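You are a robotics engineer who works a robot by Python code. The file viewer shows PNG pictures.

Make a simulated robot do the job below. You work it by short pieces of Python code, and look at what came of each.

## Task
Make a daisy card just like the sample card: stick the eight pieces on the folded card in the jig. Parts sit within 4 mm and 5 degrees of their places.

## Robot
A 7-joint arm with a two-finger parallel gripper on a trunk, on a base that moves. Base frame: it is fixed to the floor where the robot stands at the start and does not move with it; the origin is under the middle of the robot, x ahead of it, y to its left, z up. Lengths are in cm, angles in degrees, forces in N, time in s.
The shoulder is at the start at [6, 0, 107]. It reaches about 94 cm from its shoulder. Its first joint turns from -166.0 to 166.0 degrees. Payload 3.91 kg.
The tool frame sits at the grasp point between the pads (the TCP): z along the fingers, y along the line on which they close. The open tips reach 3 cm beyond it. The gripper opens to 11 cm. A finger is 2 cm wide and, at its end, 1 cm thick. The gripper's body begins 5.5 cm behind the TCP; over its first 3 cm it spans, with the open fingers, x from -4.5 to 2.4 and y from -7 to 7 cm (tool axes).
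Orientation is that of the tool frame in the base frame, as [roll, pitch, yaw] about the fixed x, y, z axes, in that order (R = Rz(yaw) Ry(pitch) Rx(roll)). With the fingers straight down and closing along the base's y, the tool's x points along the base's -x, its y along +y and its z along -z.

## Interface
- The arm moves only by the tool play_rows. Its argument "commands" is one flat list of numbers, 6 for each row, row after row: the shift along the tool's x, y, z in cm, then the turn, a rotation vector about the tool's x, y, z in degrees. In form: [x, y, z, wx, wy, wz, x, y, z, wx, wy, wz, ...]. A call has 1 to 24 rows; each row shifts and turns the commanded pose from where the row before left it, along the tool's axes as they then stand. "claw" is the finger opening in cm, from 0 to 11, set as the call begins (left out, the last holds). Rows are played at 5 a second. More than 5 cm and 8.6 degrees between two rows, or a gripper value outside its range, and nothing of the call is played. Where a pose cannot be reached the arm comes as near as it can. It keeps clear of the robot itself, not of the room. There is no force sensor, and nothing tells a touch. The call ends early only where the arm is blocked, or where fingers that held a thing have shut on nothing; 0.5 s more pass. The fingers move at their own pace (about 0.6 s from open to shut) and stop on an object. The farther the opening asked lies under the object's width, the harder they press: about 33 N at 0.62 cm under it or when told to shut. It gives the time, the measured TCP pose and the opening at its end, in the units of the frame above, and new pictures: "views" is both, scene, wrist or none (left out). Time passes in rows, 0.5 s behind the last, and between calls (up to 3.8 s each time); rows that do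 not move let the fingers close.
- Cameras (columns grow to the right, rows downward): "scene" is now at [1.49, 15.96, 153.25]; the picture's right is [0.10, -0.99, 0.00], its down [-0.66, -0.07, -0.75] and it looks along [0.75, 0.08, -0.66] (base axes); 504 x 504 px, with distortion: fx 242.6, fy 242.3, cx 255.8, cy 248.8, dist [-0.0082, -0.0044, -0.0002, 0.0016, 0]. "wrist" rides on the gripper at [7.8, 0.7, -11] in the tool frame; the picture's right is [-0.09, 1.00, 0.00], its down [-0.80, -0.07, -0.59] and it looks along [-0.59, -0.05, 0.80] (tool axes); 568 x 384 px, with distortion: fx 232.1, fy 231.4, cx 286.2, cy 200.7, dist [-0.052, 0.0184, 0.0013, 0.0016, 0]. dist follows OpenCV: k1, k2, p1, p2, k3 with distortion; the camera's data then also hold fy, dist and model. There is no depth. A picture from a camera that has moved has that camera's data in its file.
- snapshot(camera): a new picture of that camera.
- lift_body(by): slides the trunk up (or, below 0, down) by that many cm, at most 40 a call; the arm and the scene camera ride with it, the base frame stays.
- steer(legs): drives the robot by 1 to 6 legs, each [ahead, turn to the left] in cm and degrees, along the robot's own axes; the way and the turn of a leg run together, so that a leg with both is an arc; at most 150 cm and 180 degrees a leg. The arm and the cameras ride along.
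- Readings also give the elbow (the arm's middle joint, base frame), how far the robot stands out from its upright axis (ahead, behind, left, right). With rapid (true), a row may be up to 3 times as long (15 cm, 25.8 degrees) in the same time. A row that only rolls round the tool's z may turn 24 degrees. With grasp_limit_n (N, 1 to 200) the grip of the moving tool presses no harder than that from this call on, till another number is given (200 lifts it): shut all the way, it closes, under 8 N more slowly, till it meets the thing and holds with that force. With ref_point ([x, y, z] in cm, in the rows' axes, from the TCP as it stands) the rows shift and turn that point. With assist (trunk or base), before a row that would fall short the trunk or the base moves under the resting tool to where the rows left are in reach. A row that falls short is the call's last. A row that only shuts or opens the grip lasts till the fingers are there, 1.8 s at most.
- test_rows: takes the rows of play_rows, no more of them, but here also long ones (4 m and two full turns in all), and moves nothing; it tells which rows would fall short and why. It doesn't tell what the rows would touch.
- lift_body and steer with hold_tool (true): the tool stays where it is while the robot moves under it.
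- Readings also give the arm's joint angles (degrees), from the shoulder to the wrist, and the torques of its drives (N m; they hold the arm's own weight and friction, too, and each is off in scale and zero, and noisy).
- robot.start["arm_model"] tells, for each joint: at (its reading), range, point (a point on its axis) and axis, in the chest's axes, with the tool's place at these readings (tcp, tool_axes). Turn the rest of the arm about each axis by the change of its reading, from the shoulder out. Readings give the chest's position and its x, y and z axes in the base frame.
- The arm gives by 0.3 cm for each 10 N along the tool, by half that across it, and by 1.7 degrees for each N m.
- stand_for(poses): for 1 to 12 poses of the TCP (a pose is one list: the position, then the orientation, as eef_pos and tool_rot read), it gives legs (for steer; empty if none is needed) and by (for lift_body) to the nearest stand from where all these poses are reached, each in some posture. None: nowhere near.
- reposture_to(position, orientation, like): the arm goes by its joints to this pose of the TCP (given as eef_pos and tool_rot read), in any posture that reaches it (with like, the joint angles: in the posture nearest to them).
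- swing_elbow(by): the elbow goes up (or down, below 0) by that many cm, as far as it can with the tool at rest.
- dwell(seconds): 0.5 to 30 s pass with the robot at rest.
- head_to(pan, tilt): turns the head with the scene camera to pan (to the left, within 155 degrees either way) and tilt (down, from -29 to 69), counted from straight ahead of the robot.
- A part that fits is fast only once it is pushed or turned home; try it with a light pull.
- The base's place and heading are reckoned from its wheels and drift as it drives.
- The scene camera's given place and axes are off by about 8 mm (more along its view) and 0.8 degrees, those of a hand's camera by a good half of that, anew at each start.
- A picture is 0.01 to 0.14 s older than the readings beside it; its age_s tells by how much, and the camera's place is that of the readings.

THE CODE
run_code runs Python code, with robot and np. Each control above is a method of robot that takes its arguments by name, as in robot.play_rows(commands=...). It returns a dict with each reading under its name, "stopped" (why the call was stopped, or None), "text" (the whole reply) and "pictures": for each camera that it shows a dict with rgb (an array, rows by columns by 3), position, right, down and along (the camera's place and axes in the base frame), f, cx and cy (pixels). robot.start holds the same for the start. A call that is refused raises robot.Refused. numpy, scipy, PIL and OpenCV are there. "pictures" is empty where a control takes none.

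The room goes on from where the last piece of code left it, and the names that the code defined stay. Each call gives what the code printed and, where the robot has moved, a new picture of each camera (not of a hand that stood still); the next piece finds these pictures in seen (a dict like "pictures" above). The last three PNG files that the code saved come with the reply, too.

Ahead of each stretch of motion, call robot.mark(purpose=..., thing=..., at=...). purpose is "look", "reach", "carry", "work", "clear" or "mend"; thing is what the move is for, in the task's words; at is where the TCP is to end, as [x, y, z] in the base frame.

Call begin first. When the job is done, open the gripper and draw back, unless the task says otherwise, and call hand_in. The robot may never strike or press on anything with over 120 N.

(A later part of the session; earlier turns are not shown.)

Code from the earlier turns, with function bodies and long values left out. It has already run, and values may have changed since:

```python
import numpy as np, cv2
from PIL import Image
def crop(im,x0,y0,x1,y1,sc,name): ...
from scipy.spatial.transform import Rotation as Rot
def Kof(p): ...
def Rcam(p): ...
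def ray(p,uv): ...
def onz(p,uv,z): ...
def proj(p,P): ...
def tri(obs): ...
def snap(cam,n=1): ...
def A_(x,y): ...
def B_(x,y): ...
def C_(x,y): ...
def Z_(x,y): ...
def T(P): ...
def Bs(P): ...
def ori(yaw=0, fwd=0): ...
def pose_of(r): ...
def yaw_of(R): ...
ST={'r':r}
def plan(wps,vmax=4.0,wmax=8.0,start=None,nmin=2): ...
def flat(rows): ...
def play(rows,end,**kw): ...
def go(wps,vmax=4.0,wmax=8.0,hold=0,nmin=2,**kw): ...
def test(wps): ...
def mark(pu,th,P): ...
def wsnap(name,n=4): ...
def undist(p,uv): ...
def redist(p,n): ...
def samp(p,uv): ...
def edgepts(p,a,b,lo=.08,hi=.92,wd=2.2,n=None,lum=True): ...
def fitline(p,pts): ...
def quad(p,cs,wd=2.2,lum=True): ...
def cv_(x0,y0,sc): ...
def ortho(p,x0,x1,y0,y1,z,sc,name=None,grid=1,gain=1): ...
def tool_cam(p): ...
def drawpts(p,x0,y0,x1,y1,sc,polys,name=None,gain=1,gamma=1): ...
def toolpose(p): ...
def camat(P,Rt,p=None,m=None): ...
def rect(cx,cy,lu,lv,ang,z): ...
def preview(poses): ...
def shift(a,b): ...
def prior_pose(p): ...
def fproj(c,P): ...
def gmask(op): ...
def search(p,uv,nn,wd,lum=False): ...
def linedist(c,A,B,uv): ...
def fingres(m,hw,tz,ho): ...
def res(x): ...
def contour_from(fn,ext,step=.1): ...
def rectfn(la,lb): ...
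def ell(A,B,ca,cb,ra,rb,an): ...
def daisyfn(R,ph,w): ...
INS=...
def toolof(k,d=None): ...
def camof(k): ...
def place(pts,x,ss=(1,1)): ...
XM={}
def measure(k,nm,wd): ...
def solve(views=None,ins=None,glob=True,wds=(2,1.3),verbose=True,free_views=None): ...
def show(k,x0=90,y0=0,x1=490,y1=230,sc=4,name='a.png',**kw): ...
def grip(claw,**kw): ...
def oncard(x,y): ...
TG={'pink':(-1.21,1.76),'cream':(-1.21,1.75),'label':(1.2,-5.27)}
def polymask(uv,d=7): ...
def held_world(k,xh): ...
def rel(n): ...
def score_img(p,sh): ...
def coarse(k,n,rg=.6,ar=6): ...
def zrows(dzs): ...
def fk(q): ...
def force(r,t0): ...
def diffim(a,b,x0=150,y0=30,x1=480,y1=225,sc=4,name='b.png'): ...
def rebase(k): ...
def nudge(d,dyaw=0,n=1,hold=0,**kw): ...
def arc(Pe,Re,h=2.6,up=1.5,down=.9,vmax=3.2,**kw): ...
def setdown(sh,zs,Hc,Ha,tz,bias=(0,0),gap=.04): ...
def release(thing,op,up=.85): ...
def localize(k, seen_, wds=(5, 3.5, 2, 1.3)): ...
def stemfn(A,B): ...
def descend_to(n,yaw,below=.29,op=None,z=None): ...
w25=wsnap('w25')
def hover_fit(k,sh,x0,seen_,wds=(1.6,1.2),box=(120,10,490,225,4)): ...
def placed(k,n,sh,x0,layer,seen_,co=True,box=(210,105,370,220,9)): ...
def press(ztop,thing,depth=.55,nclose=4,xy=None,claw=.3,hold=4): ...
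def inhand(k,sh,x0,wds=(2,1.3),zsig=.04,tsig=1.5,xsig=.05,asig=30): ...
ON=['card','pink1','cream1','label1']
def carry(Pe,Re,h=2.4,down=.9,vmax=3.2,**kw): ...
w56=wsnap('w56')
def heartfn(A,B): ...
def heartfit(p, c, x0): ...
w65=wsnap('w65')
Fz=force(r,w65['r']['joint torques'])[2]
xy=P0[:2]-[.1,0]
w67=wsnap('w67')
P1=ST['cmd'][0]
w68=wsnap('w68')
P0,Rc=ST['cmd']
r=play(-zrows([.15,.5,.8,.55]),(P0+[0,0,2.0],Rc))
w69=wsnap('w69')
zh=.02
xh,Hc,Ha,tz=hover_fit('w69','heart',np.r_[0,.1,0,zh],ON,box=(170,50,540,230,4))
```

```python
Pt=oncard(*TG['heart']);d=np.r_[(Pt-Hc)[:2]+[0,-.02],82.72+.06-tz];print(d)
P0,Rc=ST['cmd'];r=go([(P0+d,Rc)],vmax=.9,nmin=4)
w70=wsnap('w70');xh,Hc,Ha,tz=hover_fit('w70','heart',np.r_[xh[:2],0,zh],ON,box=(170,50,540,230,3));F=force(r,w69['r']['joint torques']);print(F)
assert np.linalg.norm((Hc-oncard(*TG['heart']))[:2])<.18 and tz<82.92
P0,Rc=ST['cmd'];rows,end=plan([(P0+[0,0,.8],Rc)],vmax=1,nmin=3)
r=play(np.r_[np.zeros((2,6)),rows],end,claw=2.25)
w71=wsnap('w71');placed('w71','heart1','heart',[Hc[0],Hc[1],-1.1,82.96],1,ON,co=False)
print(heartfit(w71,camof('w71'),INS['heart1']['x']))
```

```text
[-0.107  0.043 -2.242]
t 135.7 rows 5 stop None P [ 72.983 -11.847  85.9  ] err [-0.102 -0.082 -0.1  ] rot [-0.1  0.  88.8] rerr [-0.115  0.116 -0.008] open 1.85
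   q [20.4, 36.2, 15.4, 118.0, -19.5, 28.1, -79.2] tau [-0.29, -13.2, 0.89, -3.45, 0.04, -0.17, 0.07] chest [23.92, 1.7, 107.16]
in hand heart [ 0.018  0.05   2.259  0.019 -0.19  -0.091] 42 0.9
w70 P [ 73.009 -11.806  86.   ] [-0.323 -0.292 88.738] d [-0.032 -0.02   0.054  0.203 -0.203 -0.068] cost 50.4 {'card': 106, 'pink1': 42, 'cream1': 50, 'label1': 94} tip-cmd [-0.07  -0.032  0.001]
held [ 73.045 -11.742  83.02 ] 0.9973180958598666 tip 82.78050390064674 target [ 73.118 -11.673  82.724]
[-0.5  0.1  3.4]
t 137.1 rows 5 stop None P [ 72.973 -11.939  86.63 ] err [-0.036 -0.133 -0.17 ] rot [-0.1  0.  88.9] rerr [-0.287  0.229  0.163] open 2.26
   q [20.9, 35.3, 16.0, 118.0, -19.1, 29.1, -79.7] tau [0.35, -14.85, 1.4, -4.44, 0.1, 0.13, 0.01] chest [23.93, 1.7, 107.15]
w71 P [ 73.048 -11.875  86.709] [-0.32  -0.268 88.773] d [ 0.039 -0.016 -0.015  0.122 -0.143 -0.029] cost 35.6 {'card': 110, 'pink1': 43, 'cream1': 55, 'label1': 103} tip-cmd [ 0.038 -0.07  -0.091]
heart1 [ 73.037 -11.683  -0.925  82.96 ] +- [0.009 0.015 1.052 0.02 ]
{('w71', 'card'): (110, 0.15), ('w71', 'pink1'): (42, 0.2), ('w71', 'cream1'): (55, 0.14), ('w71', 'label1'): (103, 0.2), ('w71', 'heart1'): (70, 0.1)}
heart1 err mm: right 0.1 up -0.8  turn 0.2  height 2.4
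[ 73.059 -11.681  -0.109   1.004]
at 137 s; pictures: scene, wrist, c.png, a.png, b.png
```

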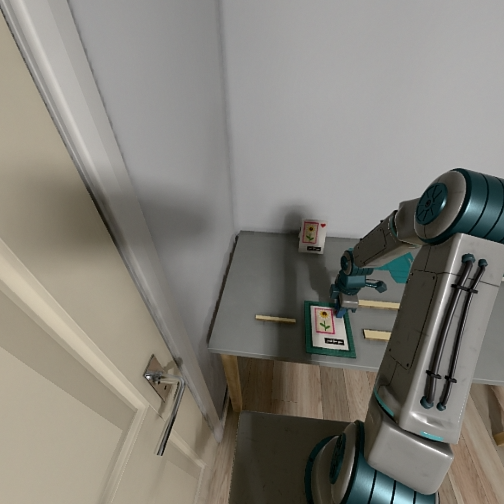

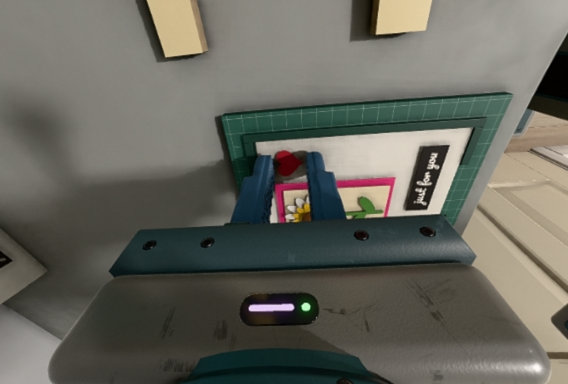

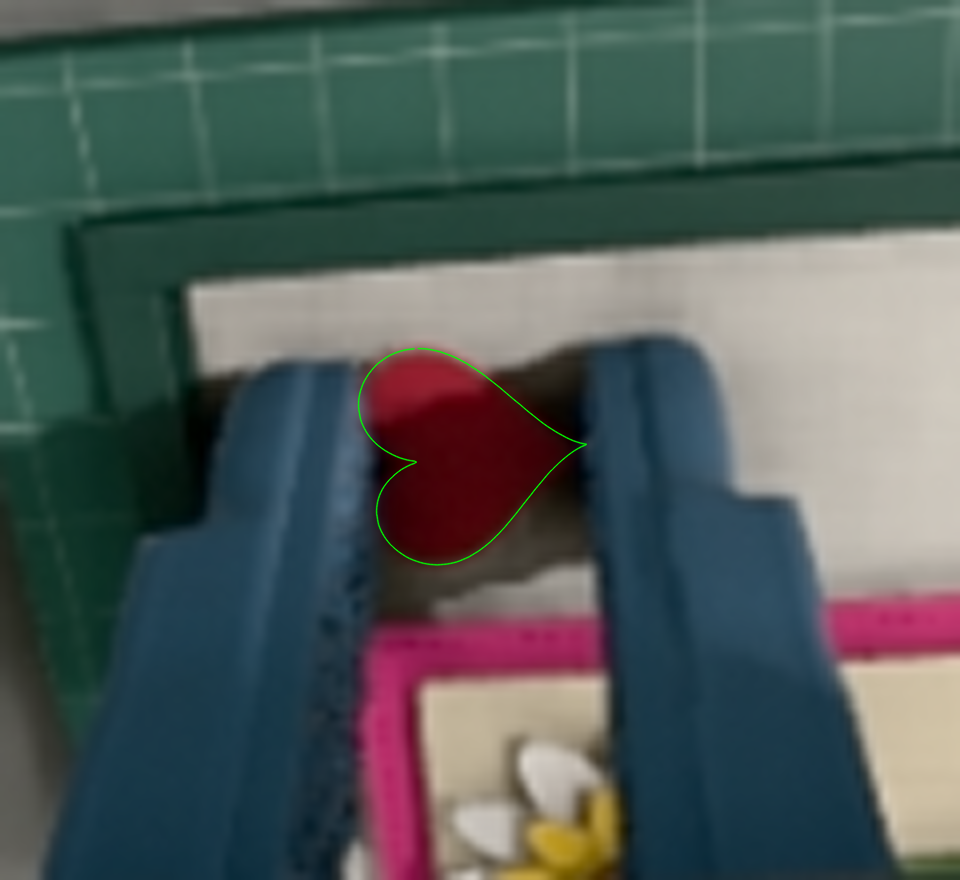

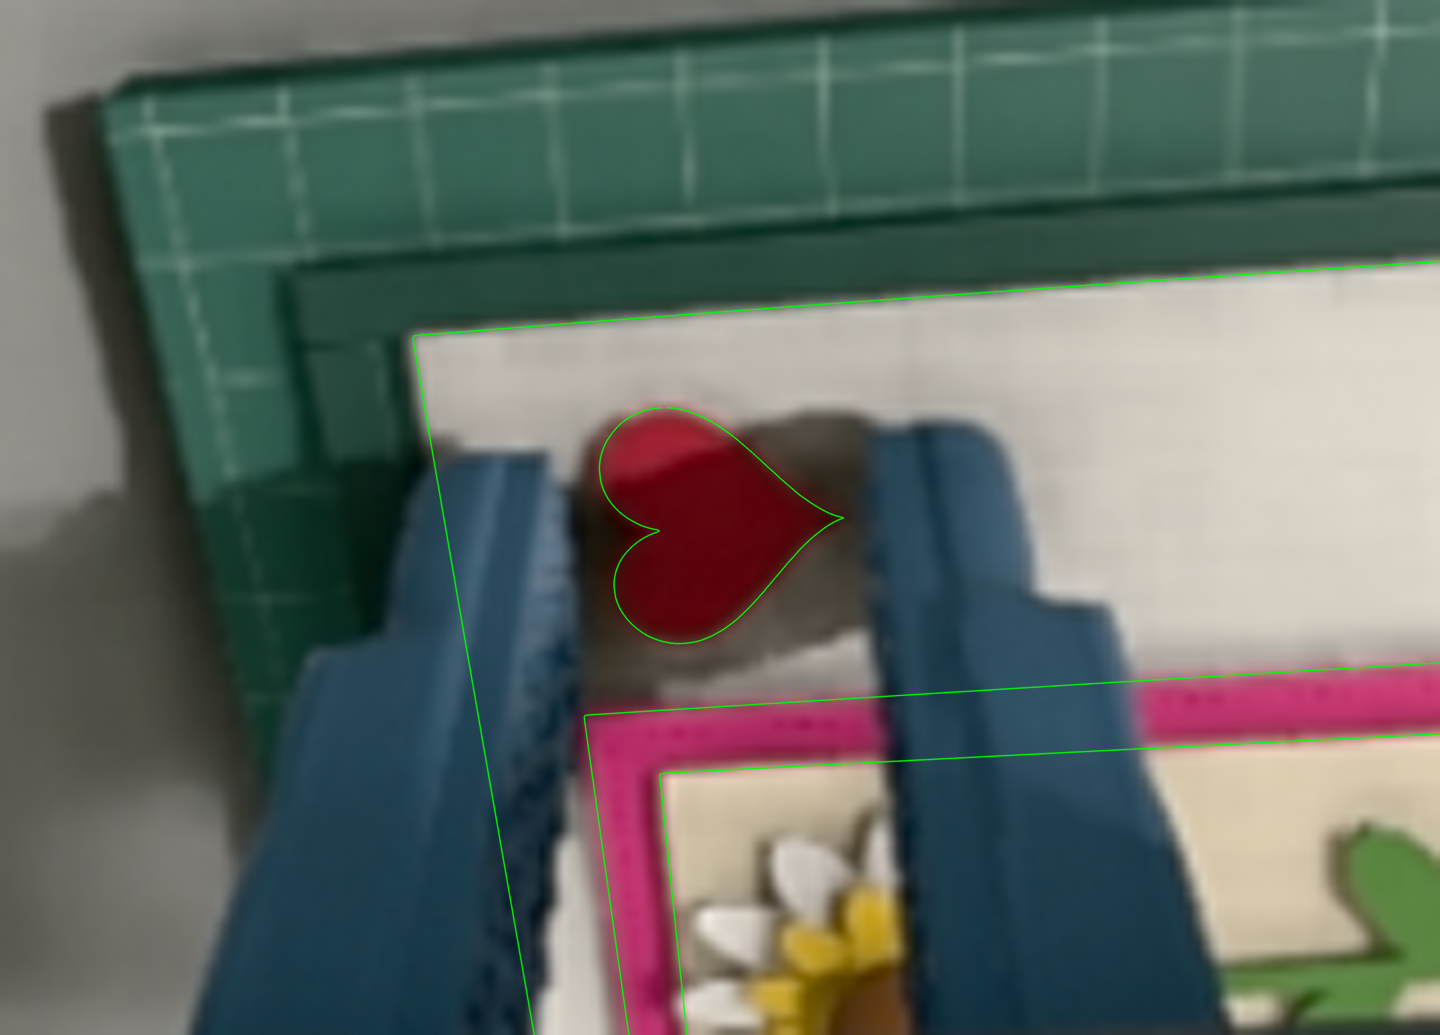

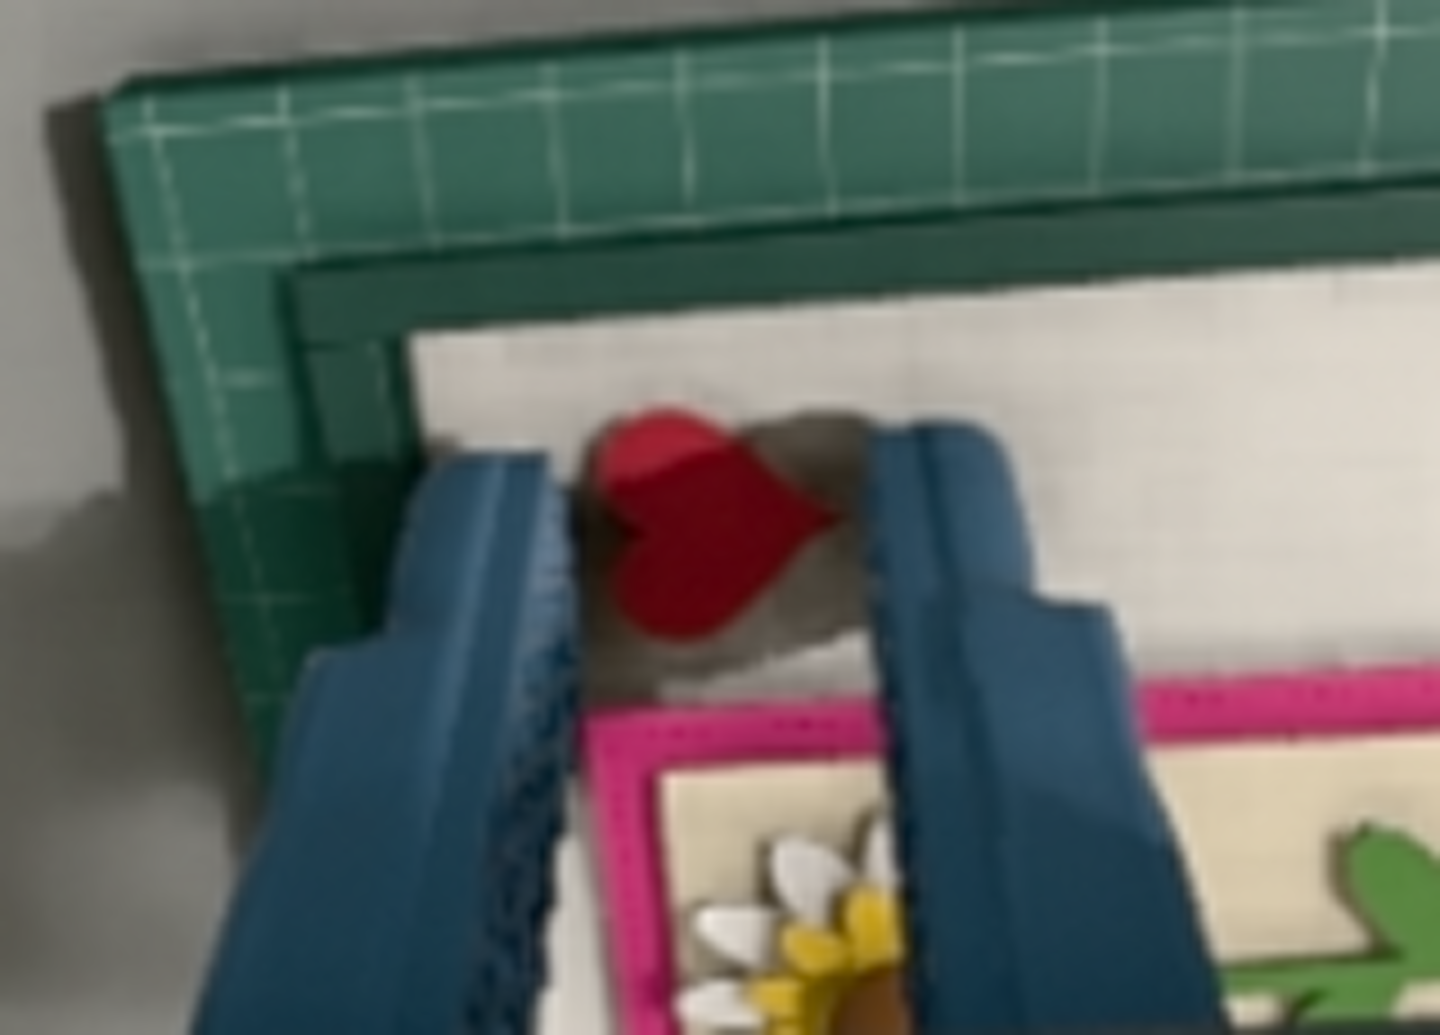

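```python
r=press(82.96,"the heart piece",xy=INS['heart1']['x'][:2]+[.08,0],depth=.52,nclose=3,hold=13,claw=0.1)
w72=wsnap('w72');localize('w72',ON)
def matoff(k,ref='w10'):
    # where the jig's grid lies in the card's frame, against the reference picture
    o=[]
    for (a,b) in((60.5,66.5),(70.5,76.8)):
        g=lambda kk,m:cv2.cvtColor(ortho(camof(kk),a-m,b+m,-15.7-m,-14.35+m,82.62,100,grid=0),cv2.COLOR_RGB2GRAY).astype(np.float32)
        hp=lambda x:cv2.GaussianBlur(x,(0,0),2)-cv2.GaussianBlur(x,(0,0),12)
        c=cv2.matchTemplate(hp(g(k,.35)),hp(g(ref,0)),cv2.TM_CCOEFF_NORMED);j=np.unravel_index(c.argmax(),c.shape)
        o.append([-(j[1]-35)/10,(j[0]-35)/10,round(float(c.max()),2)])
    return o
for k in('w8','w10','w13','w20','w22','w28','w48','w57','w60','w63','w65','w66','w67','w68','w69','w70','w71','w72'):print(k,'card shift mm (u,v) near/far',matoff(k))
```

```text
t 140.9 rows 19 stop None P [ 73.031 -11.705  86.23 ] err [-0.084  0.077  0.59 ] rot [-0.3  0.  88.9] rerr [-0.267  0.025  0.127] open 0.03
   q [20.4, 36.1, 15.6, 117.9, -19.5, 28.2, -79.2] tau [0.23, -11.09, 0.41, -2.16, 0.04, 0.26, 0.04] chest [23.89, 1.7, 107.16]
force est [0.7 0.5 9.1]
w72 P [ 73.191 -11.791  86.281] [-0.544 -0.195 88.772] d [ 0.079 -0.068  0.068  0.168 -0.259 -0.122] cost 44.8 {'card': 111, 'pink1': 46, 'cream1': 41, 'label1': 93} tip-cmd [ 0.087 -0.012  0.641]
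w8 card shift mm (u,v) near/far [[np.float64(-3.4), np.float64(-1.0), 0.77], [np.float64(1.1), np.float64(-0.6), 0.9]]
w10 card shift mm (u,v) near/far [[np.float64(0.0), np.float64(0.0), 0.94], [np.float64(0.0), np.float64(0.0), 0.97]]
w13 card shift mm (u,v) near/far [[np.float64(1.0), np.float64(-1.8), 0.71], [np.float64(1.0), np.float64(-0.5), 0.9]]
w20 card shift mm (u,v) near/far [[np.float64(0.6), np.float64(-3.0), 0.77], [np.float64(0.6), np.float64(0.1), 0.89]]
w22 card shift mm (u,v) near/far [[np.float64(-3.4), np.float64(-3.5), 0.63], [np.float64(2.3), np.float64(0.2), 0.9]]
w28 card shift mm (u,v) near/far [[np.float64(3.5), np.float64(0.2), 0.83], [np.float64(0.0), np.float64(-0.1), 0.92]]
w48 card shift mm (u,v) near/far [[np.float64(-0.2), np.float64(-0.2), 0.9], [np.float64(-0.1), np.float64(-0.1), 0.9]]
w57 card shift mm (u,v) near/far [[np.float64(0.1), np.float64(-0.1), 0.92], [np.float64(-0.2), np.float64(-0.1), 0.91]]
w60 card shift mm (u,v) near/far [[np.float64(-3.4), np.float64(-0.8), 0.87], [np.float64(-0.1), np.float64(-0.9), 0.9]]
w63 card shift mm (u,v) near/far [[np.float64(0.1), np.float64(0.7), 0.37], [np.float64(0.1), np.float64(0.9), 0.6]]
w65 card shift mm (u,v) near/far [[np.float64(0.2), np.float64(0.7), 0.38], [np.float64(0.1), np.float64(1.0), 0.61]]
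w66 card shift mm (u,v) near/far [[np.float64(-0.1), np.float64(-3.5), 0.4], [np.float64(0.0), np.float64(1.2), 0.62]]
w67 card shift mm (u,v) near/far [[np.float64(0.0), np.float64(-3.5), 0.4], [np.float64(-0.1), np.float64(1.2), 0.63]]
w68 card shift mm (u,v) near/far [[np.float64(-0.1), np.float64(-3.5), 0.4], [np.float64(0.0), np.float64(1.2), 0.61]]
w69 card shift mm (u,v) near/far [[np.float64(0.0), np.float64(-3.5), 0.39], [np.float64(0.0), np.float64(1.0), 0.57]]
w70 card shift mm (u,v) near/far [[np.float64(0.1), np.float64(-3.5), 0.38], [np.float64(0.0), np.float64(1.0), 0.61]]
w71 card shift mm (u,v) near/far [[np.float64(-0.1), np.float64(-3.5), 0.38], [np.float64(-0.2), np.float64(1.0), 0.6]]
w72 card shift mm (u,v) near/far [[np.float64(0.0), np.float64(-3.5), 0.39], [np.float64(-0.5), np.float64(1.2), 0.59]]
at 141 s; pictures: scene, wrist
```

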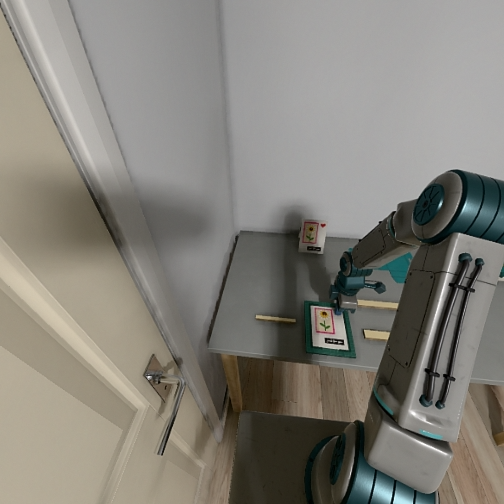

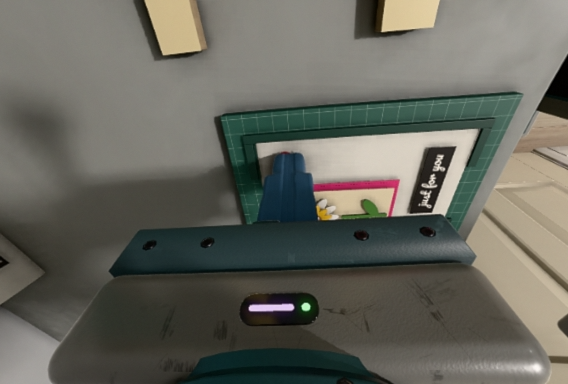

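```python
P0,Rc=ST['cmd'];xy=np.array([INS['heart1']['x'][0]+.08,P0[1]])
mark("work","the heart piece",np.r_[xy,86.1])
r=go([(np.r_[xy,86.7],Rc)],vmax=1.2)
r=play(np.r_[np.zeros((2,6)),zrows([.2,.25,.13])],(np.r_[xy,86.12],Rc),claw=2.6)
w73=wsnap('w73');localize('w73',ON);INS['heart1']['views']+=['w73'];solve(views=['w73'],ins=['heart1'],glob=False,free_views=[]);rel('heart1')
print(force(r,w71['r']['joint torques']),matoff('w73')[1]);show('w73',210,105,370,220,8,gamma=.8);
```

```text
t 141.8 rows 3 stop None P [ 73.135 -11.709  86.81 ] err [0.018 0.074 0.11 ] rot [-0.1  0.  88.9] rerr [-0.263  0.225  0.127] open 0.03
   q [20.8, 35.2, 16.1, 117.9, -19.1, 29.3, -79.6] tau [0.4, -14.76, 1.39, -4.31, 0.1, 0.11, 0.02] chest [23.92, 1.7, 107.15]
t 143.4 rows 5 stop None P [ 72.936 -11.737  86.13 ] err [-0.181  0.046  0.01 ] rot [-0.1  0.  88.9] rerr [-0.263  0.225  0.127] open 2.61
   q [20.5, 35.9, 15.7, 118.1, -19.4, 28.4, -79.2] tau [-0.22, -14.19, 0.9, -4.35, 0.01, -0.05, 0.05] chest [23.93, 1.71, 107.15]
w73 P [ 73.014 -11.758  86.208] [-0.256 -0.249 88.74 ] d [-0.003 -0.     0.08   0.12  -0.084 -0.09 ] cost 37.9 {'card': 107, 'pink1': 49, 'cream1': 51, 'label1': 93} tip-cmd [-0.107  0.024  0.088]
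heart1 [ 73.052 -11.701  -1.132  82.962] +- [0.008 0.015 0.914 0.02 ]
{('w73', 'card'): (107, 0.13), ('w73', 'pink1'): (46, 0.15), ('w73', 'cream1'): (51, 0.14), ('w73', 'label1'): (93, 0.2), ('w73', 'heart1'): (80, 0.11)}
heart1 err mm: right 0.3 up -0.7  turn -0.0  height 2.4
[-0.8  0.4  2.4] [np.float64(-0.1), np.float64(1.1), 0.59]
at 143 s; pictures: scene, wrist, a.png
```

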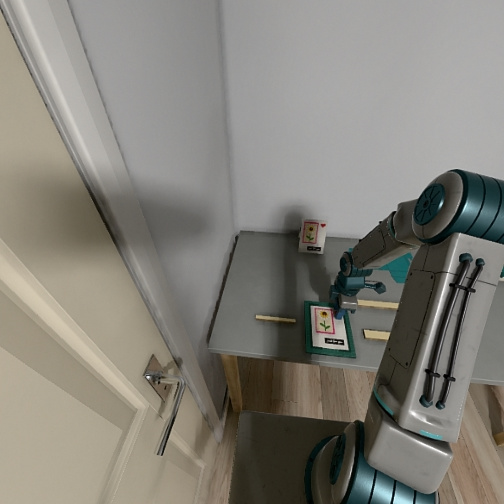

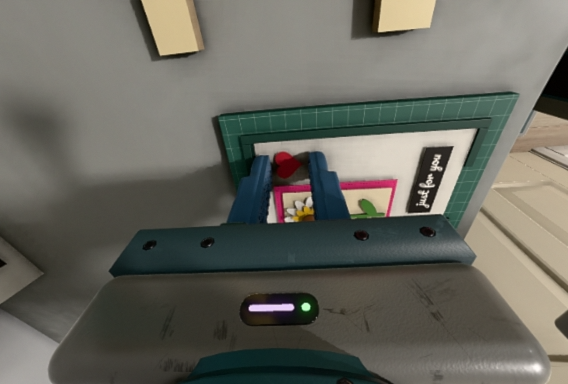

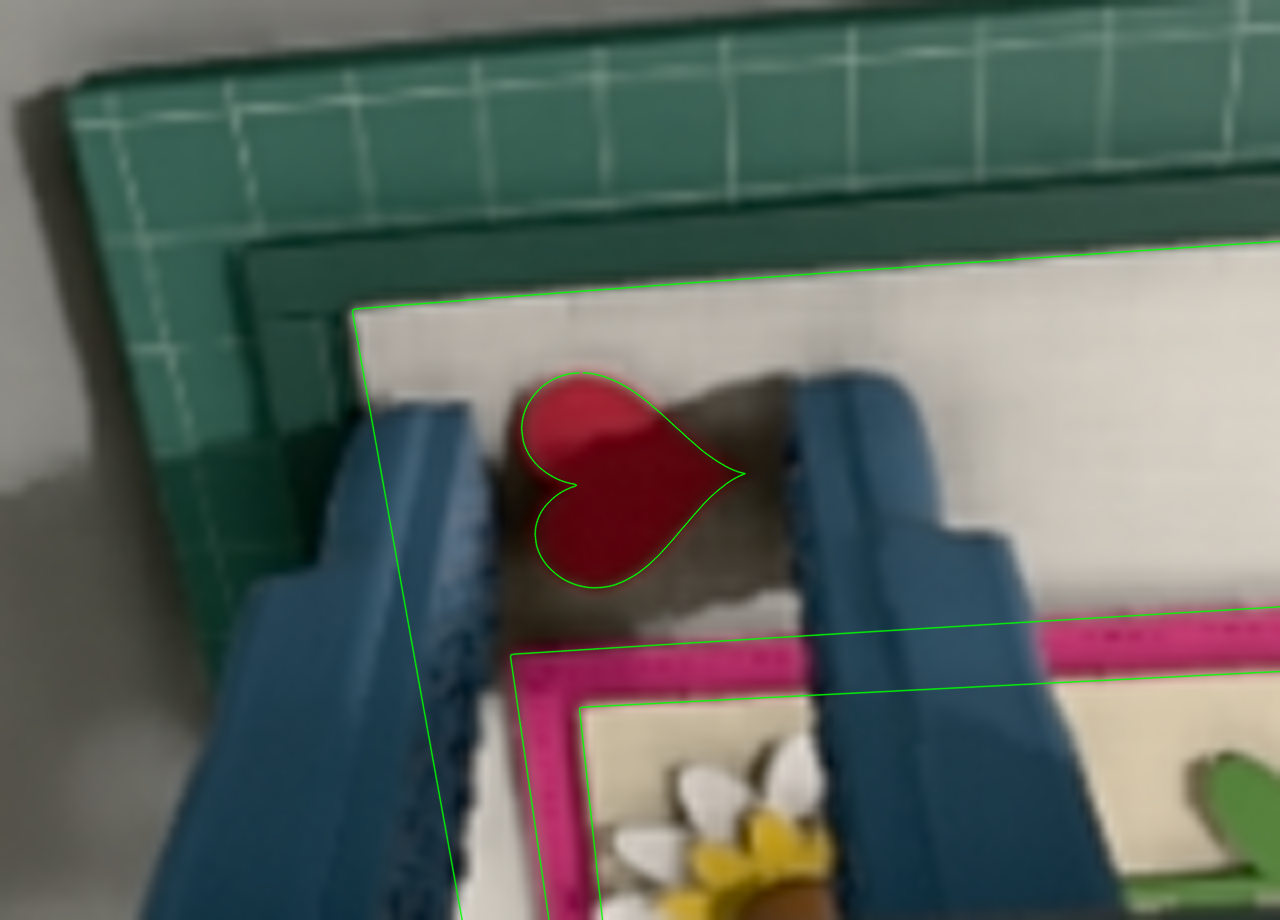

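```python
rebase('w73');r=nudge([.12,-.03,-.13],n=2)
w74=wsnap('w74');localize('w74',ON);rebase('w74');P,_=toolof('w74');off=P[0]+.02-INS['heart1']['x'][0];print('offset',off,'z',P[2],force(r,w71['r']['joint torques']))
assert .05<off<.18 and 86.02<P[2]<86.13
r=grip(0,grasp_limit_n=1.5)
if r['opening']>2.0:r=grip(0)
w75=wsnap('w75');localize('w75',ON);print(matoff('w74')[1],matoff('w75')[1])
diffim(w74,w75,200,80,540,225);drawpts(w75,200,80,540,225,4,[],'a.png');
```

```text
t 144.0 rows 2 stop None P [ 73.075 -11.636  86.02 ] err [-0.058  0.152 -0.058] rot [-0.1  0.  88.9] rerr [-0.245  0.162  0.16 ] open 2.61
   q [20.4, 36.2, 15.6, 117.9, -19.5, 28.4, -79.1] tau [-0.01, -14.65, 0.94, -4.09, 0.02, -0.04, 0.06] chest [23.94, 1.71, 107.15]
w74 P [ 73.142 -11.75   86.084] [-0.275 -0.244 88.731] d [ 0.032 -0.044  0.044  0.124 -0.117 -0.081] cost 43.1 {'card': 107, 'pink1': 46, 'cream1': 51, 'label1': 92} tip-cmd [0.009 0.038 0.006]
offset 0.10981773559298347 z 86.0840250298703 [-0.4  0.4  1.6]
t 145.4 rows 1 stop None P [ 73.088 -11.63   86.01 ] err [-0.053  0.12  -0.074] rot [-0.1  0.  88.8] rerr [-0.241  0.18   0.069] open 1.83
   q [20.4, 36.2, 15.6, 117.8, -19.5, 28.4, -79.1] tau [0.05, -14.58, 1.19, -4.12, 0.05, 0.02, 0.03] chest [23.93, 1.7, 107.15]
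w75 P [ 73.012 -11.75   86.084] [-0.291 -0.274 88.75 ] d [-0.107 -0.066  0.048  0.156 -0.125 -0.018] cost 39.3 {'card': 107, 'pink1': 45, 'cream1': 51, 'label1': 93} tip-cmd [-0.129  0.001  0.   ]
[np.float64(0.0), np.float64(1.1), 0.6] [np.float64(1.4), np.float64(1.1), 0.6]
at 145 s; pictures: scene, wrist, b.png, a.png
```

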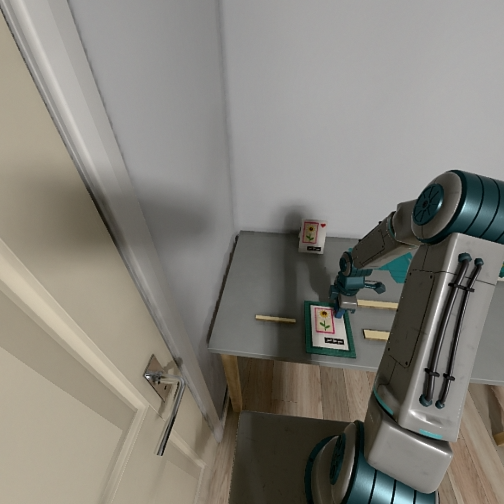

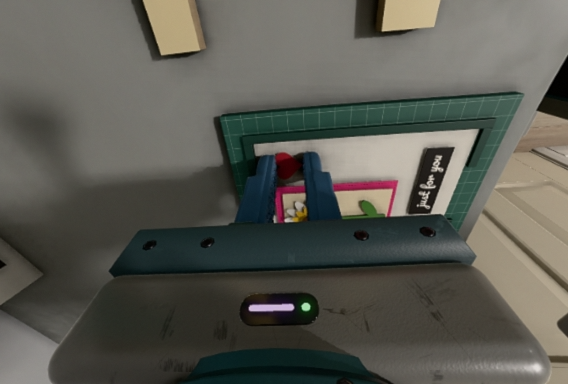

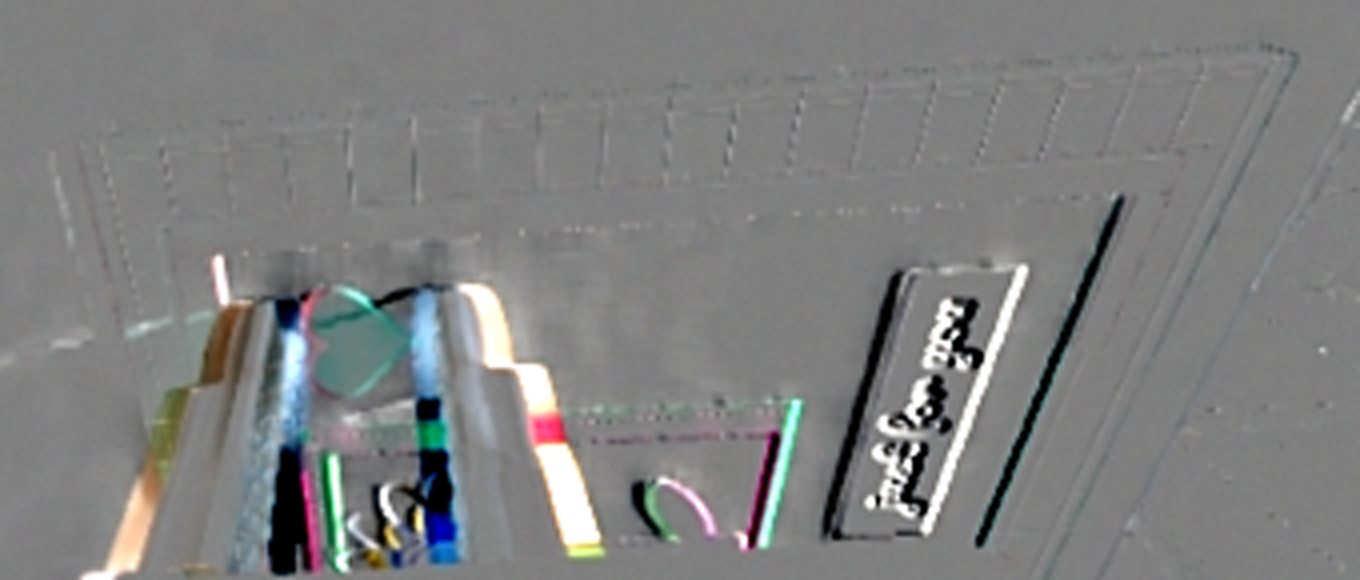

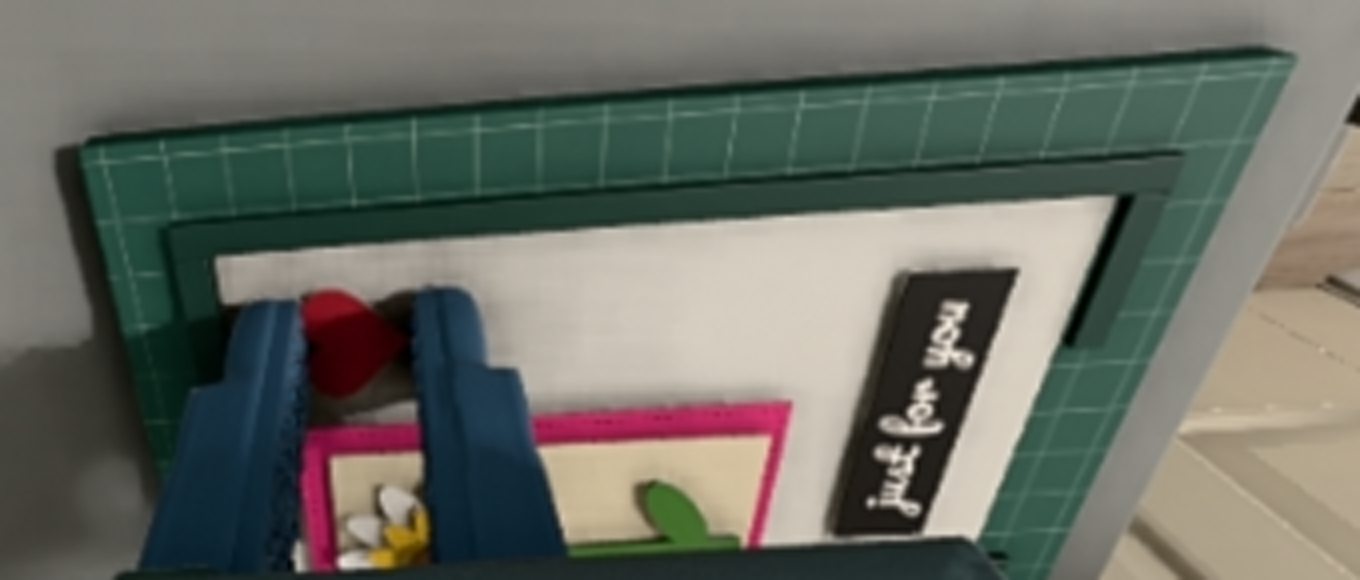

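```python
rebase('w75');r=release("the heart piece",2.4,up=1.7)
xs=INS['stem1']['x'];Pg=place(np.array([[-.6,-1.55-.1]]),xs)[0];Pg[2]=86.56;Rc=ST['cmd'][1]
mark("work","the stem piece",Pg)
P0=ST['cmd'][0]
r=go([(np.r_[69.3,-10.6,88.0],Rc),(Pg+[.1,-.1,.8],Rc),(Pg,Rc)],vmax=2.2)
w76=wsnap('w76');localize('w76',ON+['heart1']);rebase('w76');print(Pg,force(r,w56['r']['joint torques']),matoff('w76'))
INS['stem1']['views']+=['w76'];show('w76',210,105,370,220,8,gamma=.8);
```

```text
t 146.9 rows 6 stop None P [ 73.139 -11.668  87.56 ] err [ 0.127  0.083 -0.224] rot [ 0.3  0.1 89.3] rerr [-0.363  0.597  0.551] open 2.43
   q [21.3, 34.4, 16.8, 117.5, -18.7, 30.8, -80.2] tau [-0.2, -14.58, 1.41, -4.45, 0.13, 0.13, 0.06] chest [23.93, 1.7, 107.15]
t 148.5 rows 6 stop None P [67.285 -8.495 86.62 ] err [0.253 0.008 0.06 ] rot [ 0.2  0.1 89.3] rerr [-0.365  0.497  0.551] open 2.43
   q [17.0, 30.3, 15.1, 129.3, -20.1, 22.6, -74.4] tau [0.12, -11.4, 0.67, -3.02, 0.02, -0.1, 0.06] chest [23.91, 1.69, 107.17]
w76 P [67.159 -8.531 86.646] [ 0.054 -0.076 89.437] d [-0.019 -0.059  0.058 -0.015  0.089  0.378] cost 30.1 {'card': 171, 'pink1': 101, 'cream1': 83, 'label1': 72, 'heart1': 108} tip-cmd [ 0.109 -0.038  0.086]
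[67.032 -8.502 86.56 ] [-0.9  0.4  8.5] [[np.float64(1.4), np.float64(-0.4), 0.4], [np.float64(1.3), np.float64(-0.7), 0.77]]
at 148 s; pictures: scene, wrist, a.png
```

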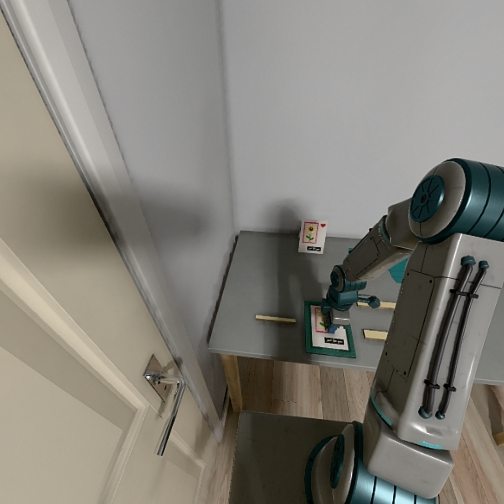

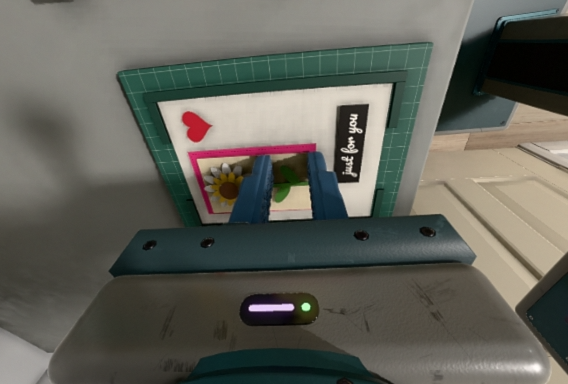

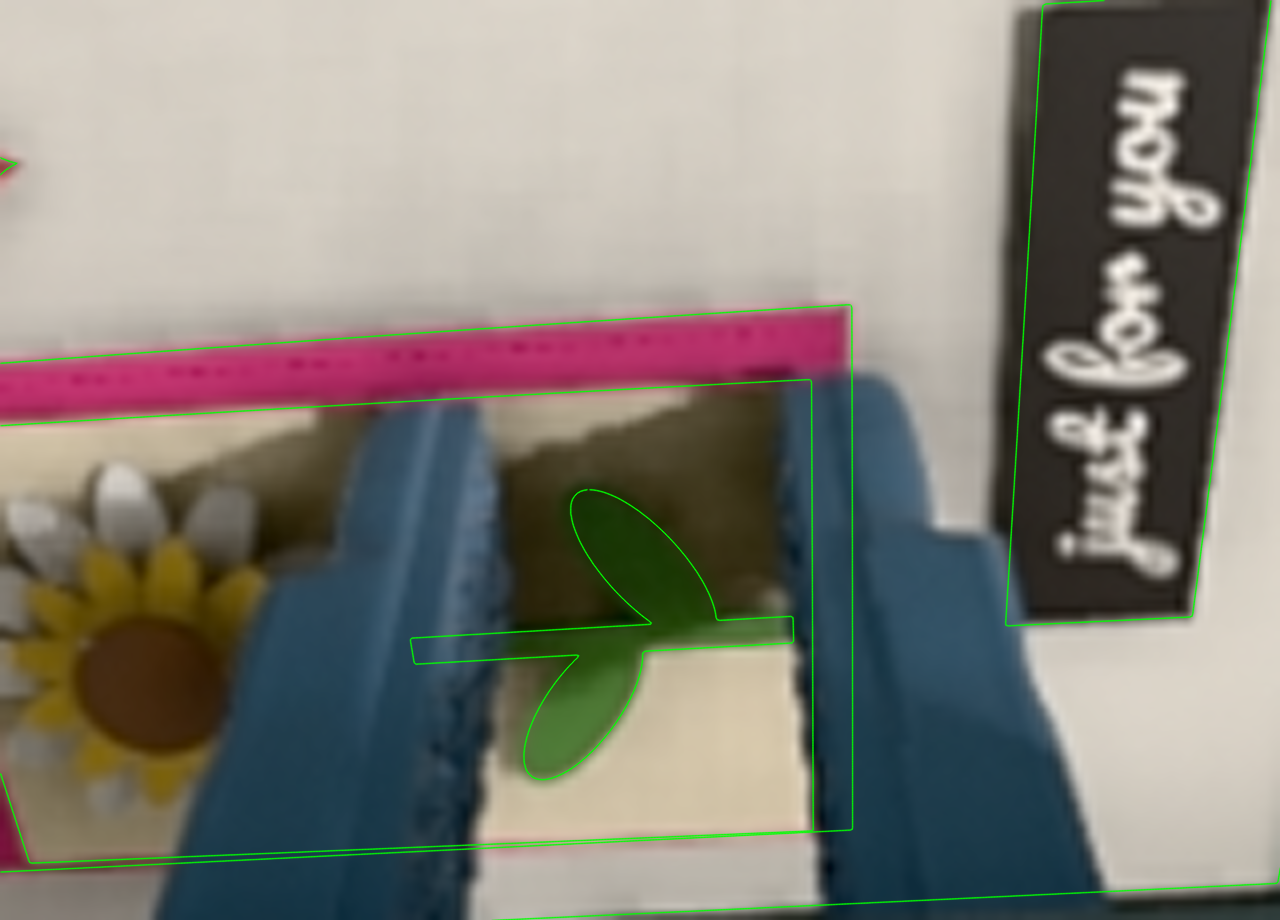

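```python
t0=r['joint torques'];r=nudge([-.05,0,-.14],n=2)
w77=wsnap('w77');localize('w77',ON+['heart1']);print(force(r,t0),force(r,w25['r']['joint torques']),matoff('w77')[1])
INS['stem1']['views']+=['w77'];show('w77',210,105,370,220,8,gamma=.7);
```

```text
t 148.9 rows 2 stop None P [67.263 -8.498 86.59 ] err [0.154 0.033 0.084] rot [-0.1  0.  89.3] rerr [-0.078 -0.153 -0.137] open 2.45
   q [17.1, 30.3, 15.1, 129.5, -20.2, 22.3, -74.4] tau [-0.22, -10.12, 0.29, -1.71, 0.02, 0.34, 0.05] chest [23.92, 1.7, 107.16]
w77 P [67.149 -8.538 86.627] [ 0.028 -0.09  89.458] d [-0.045 -0.033  0.068  0.051  0.046  0.092] cost 27.0 {'card': 171, 'pink1': 101, 'cream1': 81, 'label1': 70, 'heart1': 108} tip-cmd [ 0.041 -0.006  0.121]
[1.8 0.2 2.4] [1.2 0.5 7.5] [np.float64(1.2), np.float64(-0.8), 0.77]
at 149 s; pictures: scene, wrist, a.png
```

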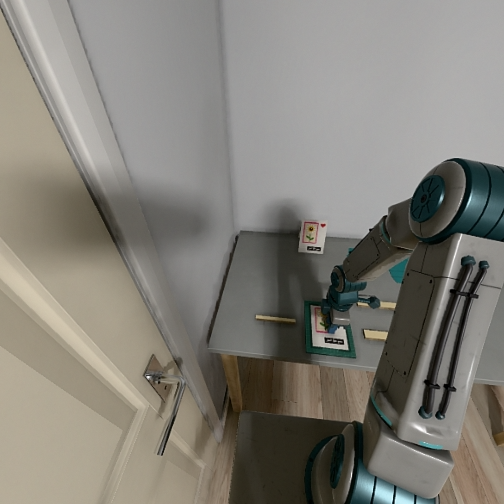

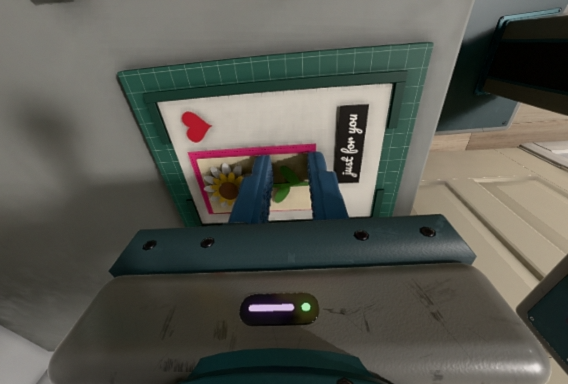

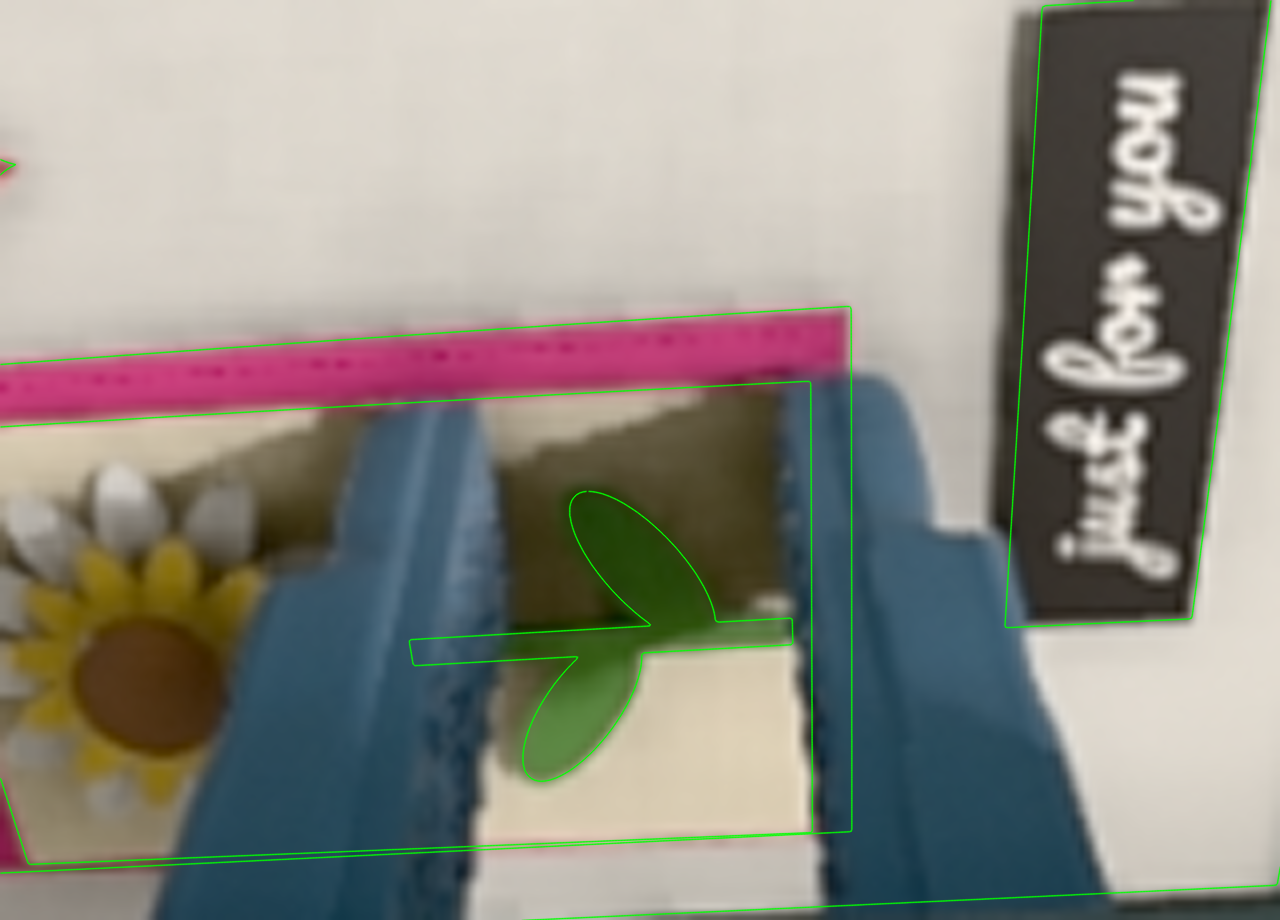

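```python
r['contact']=True
P0,Rc=ST['cmd'];ST['cmd']=(P0-[0,0,.08],Rc)
xl=INS['label1']['x'];Rg=Rot.from_euler('z',xl[2]+90-yaw_of(Rc)[2],degrees=True).as_matrix()@Rc
Pg=np.array([xl[0]-.1,-9.5,86.06])
mark("work","the label piece",Pg)
r=go([(np.r_[P0[:2]-[.05,0],87.5],Rc),(np.r_[64.3,-9.2,87.7],Rg),(Pg+[0,0,.6],Rg)],vmax=2.0)
w78=wsnap('w78');localize('w78',ON+['heart1']);rebase('w78');print(matoff('w78'))
for n in('stem1','white1','yellow1','dot1'):INS[n]['views']+=['w78']
show('w78',70,60,370,225,5,gamma=.8);
```

```text
t 150.5 rows 5 stop None P [62.618 -9.478 86.54 ] err [-0.132  0.022 -0.12 ] rot [-0.2  0.  88.6] rerr [-0.082 -0.252 -0.033] open 2.43
   q [18.6, 26.7, 14.0, 137.6, -21.2, 17.4, -74.2] tau [-0.14, -11.87, 0.34, -2.95, 0.05, 0.1, 0.08] chest [23.93, 1.71, 107.15]
w78 P [62.653 -9.466 86.644] [ 0.074  0.075 88.724] d [-0.031  0.009  0.046 -0.126  0.135  0.114] cost 26.6 {'card': 130, 'pink1': 81, 'cream1': 69, 'label1': 86, 'heart1': 108} tip-cmd [-0.097  0.026 -0.016]
[[np.float64(0.6), np.float64(0.1), 0.34], [np.float64(0.5), np.float64(-0.5), 0.57]]
at 151 s; pictures: scene, wrist, a.png
```

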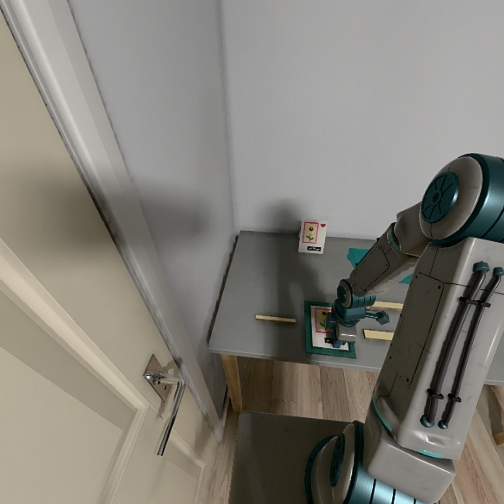

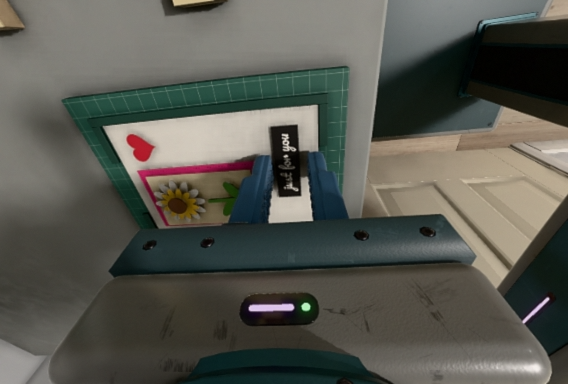

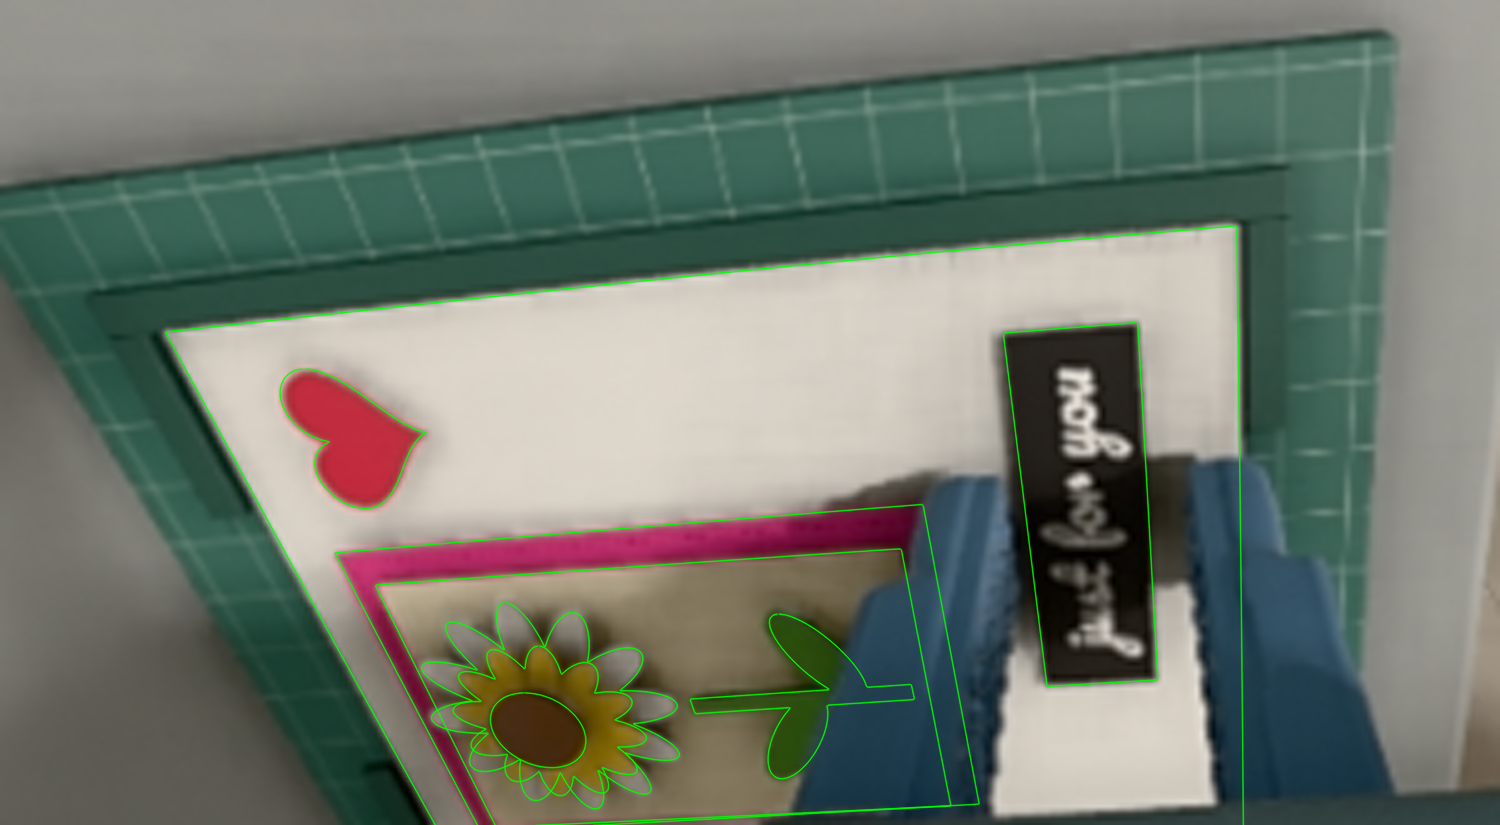

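```python
ims=[]
for k in('w10','w22','w75','w77','w78'):
    a=ortho(camof(k),59.3,61.3,-14.3,-9.3,82.72,160,grid=0,gain=2.6);b=ortho(camof(k),74.6,76.6,-14.3,-9.3,82.72,160,grid=0,gain=2.6)
    ims.append(np.vstack([a,b]))
Image.fromarray(np.hstack(ims)).save('a.png')
```

```text
at 151 s; pictures: a.png
```

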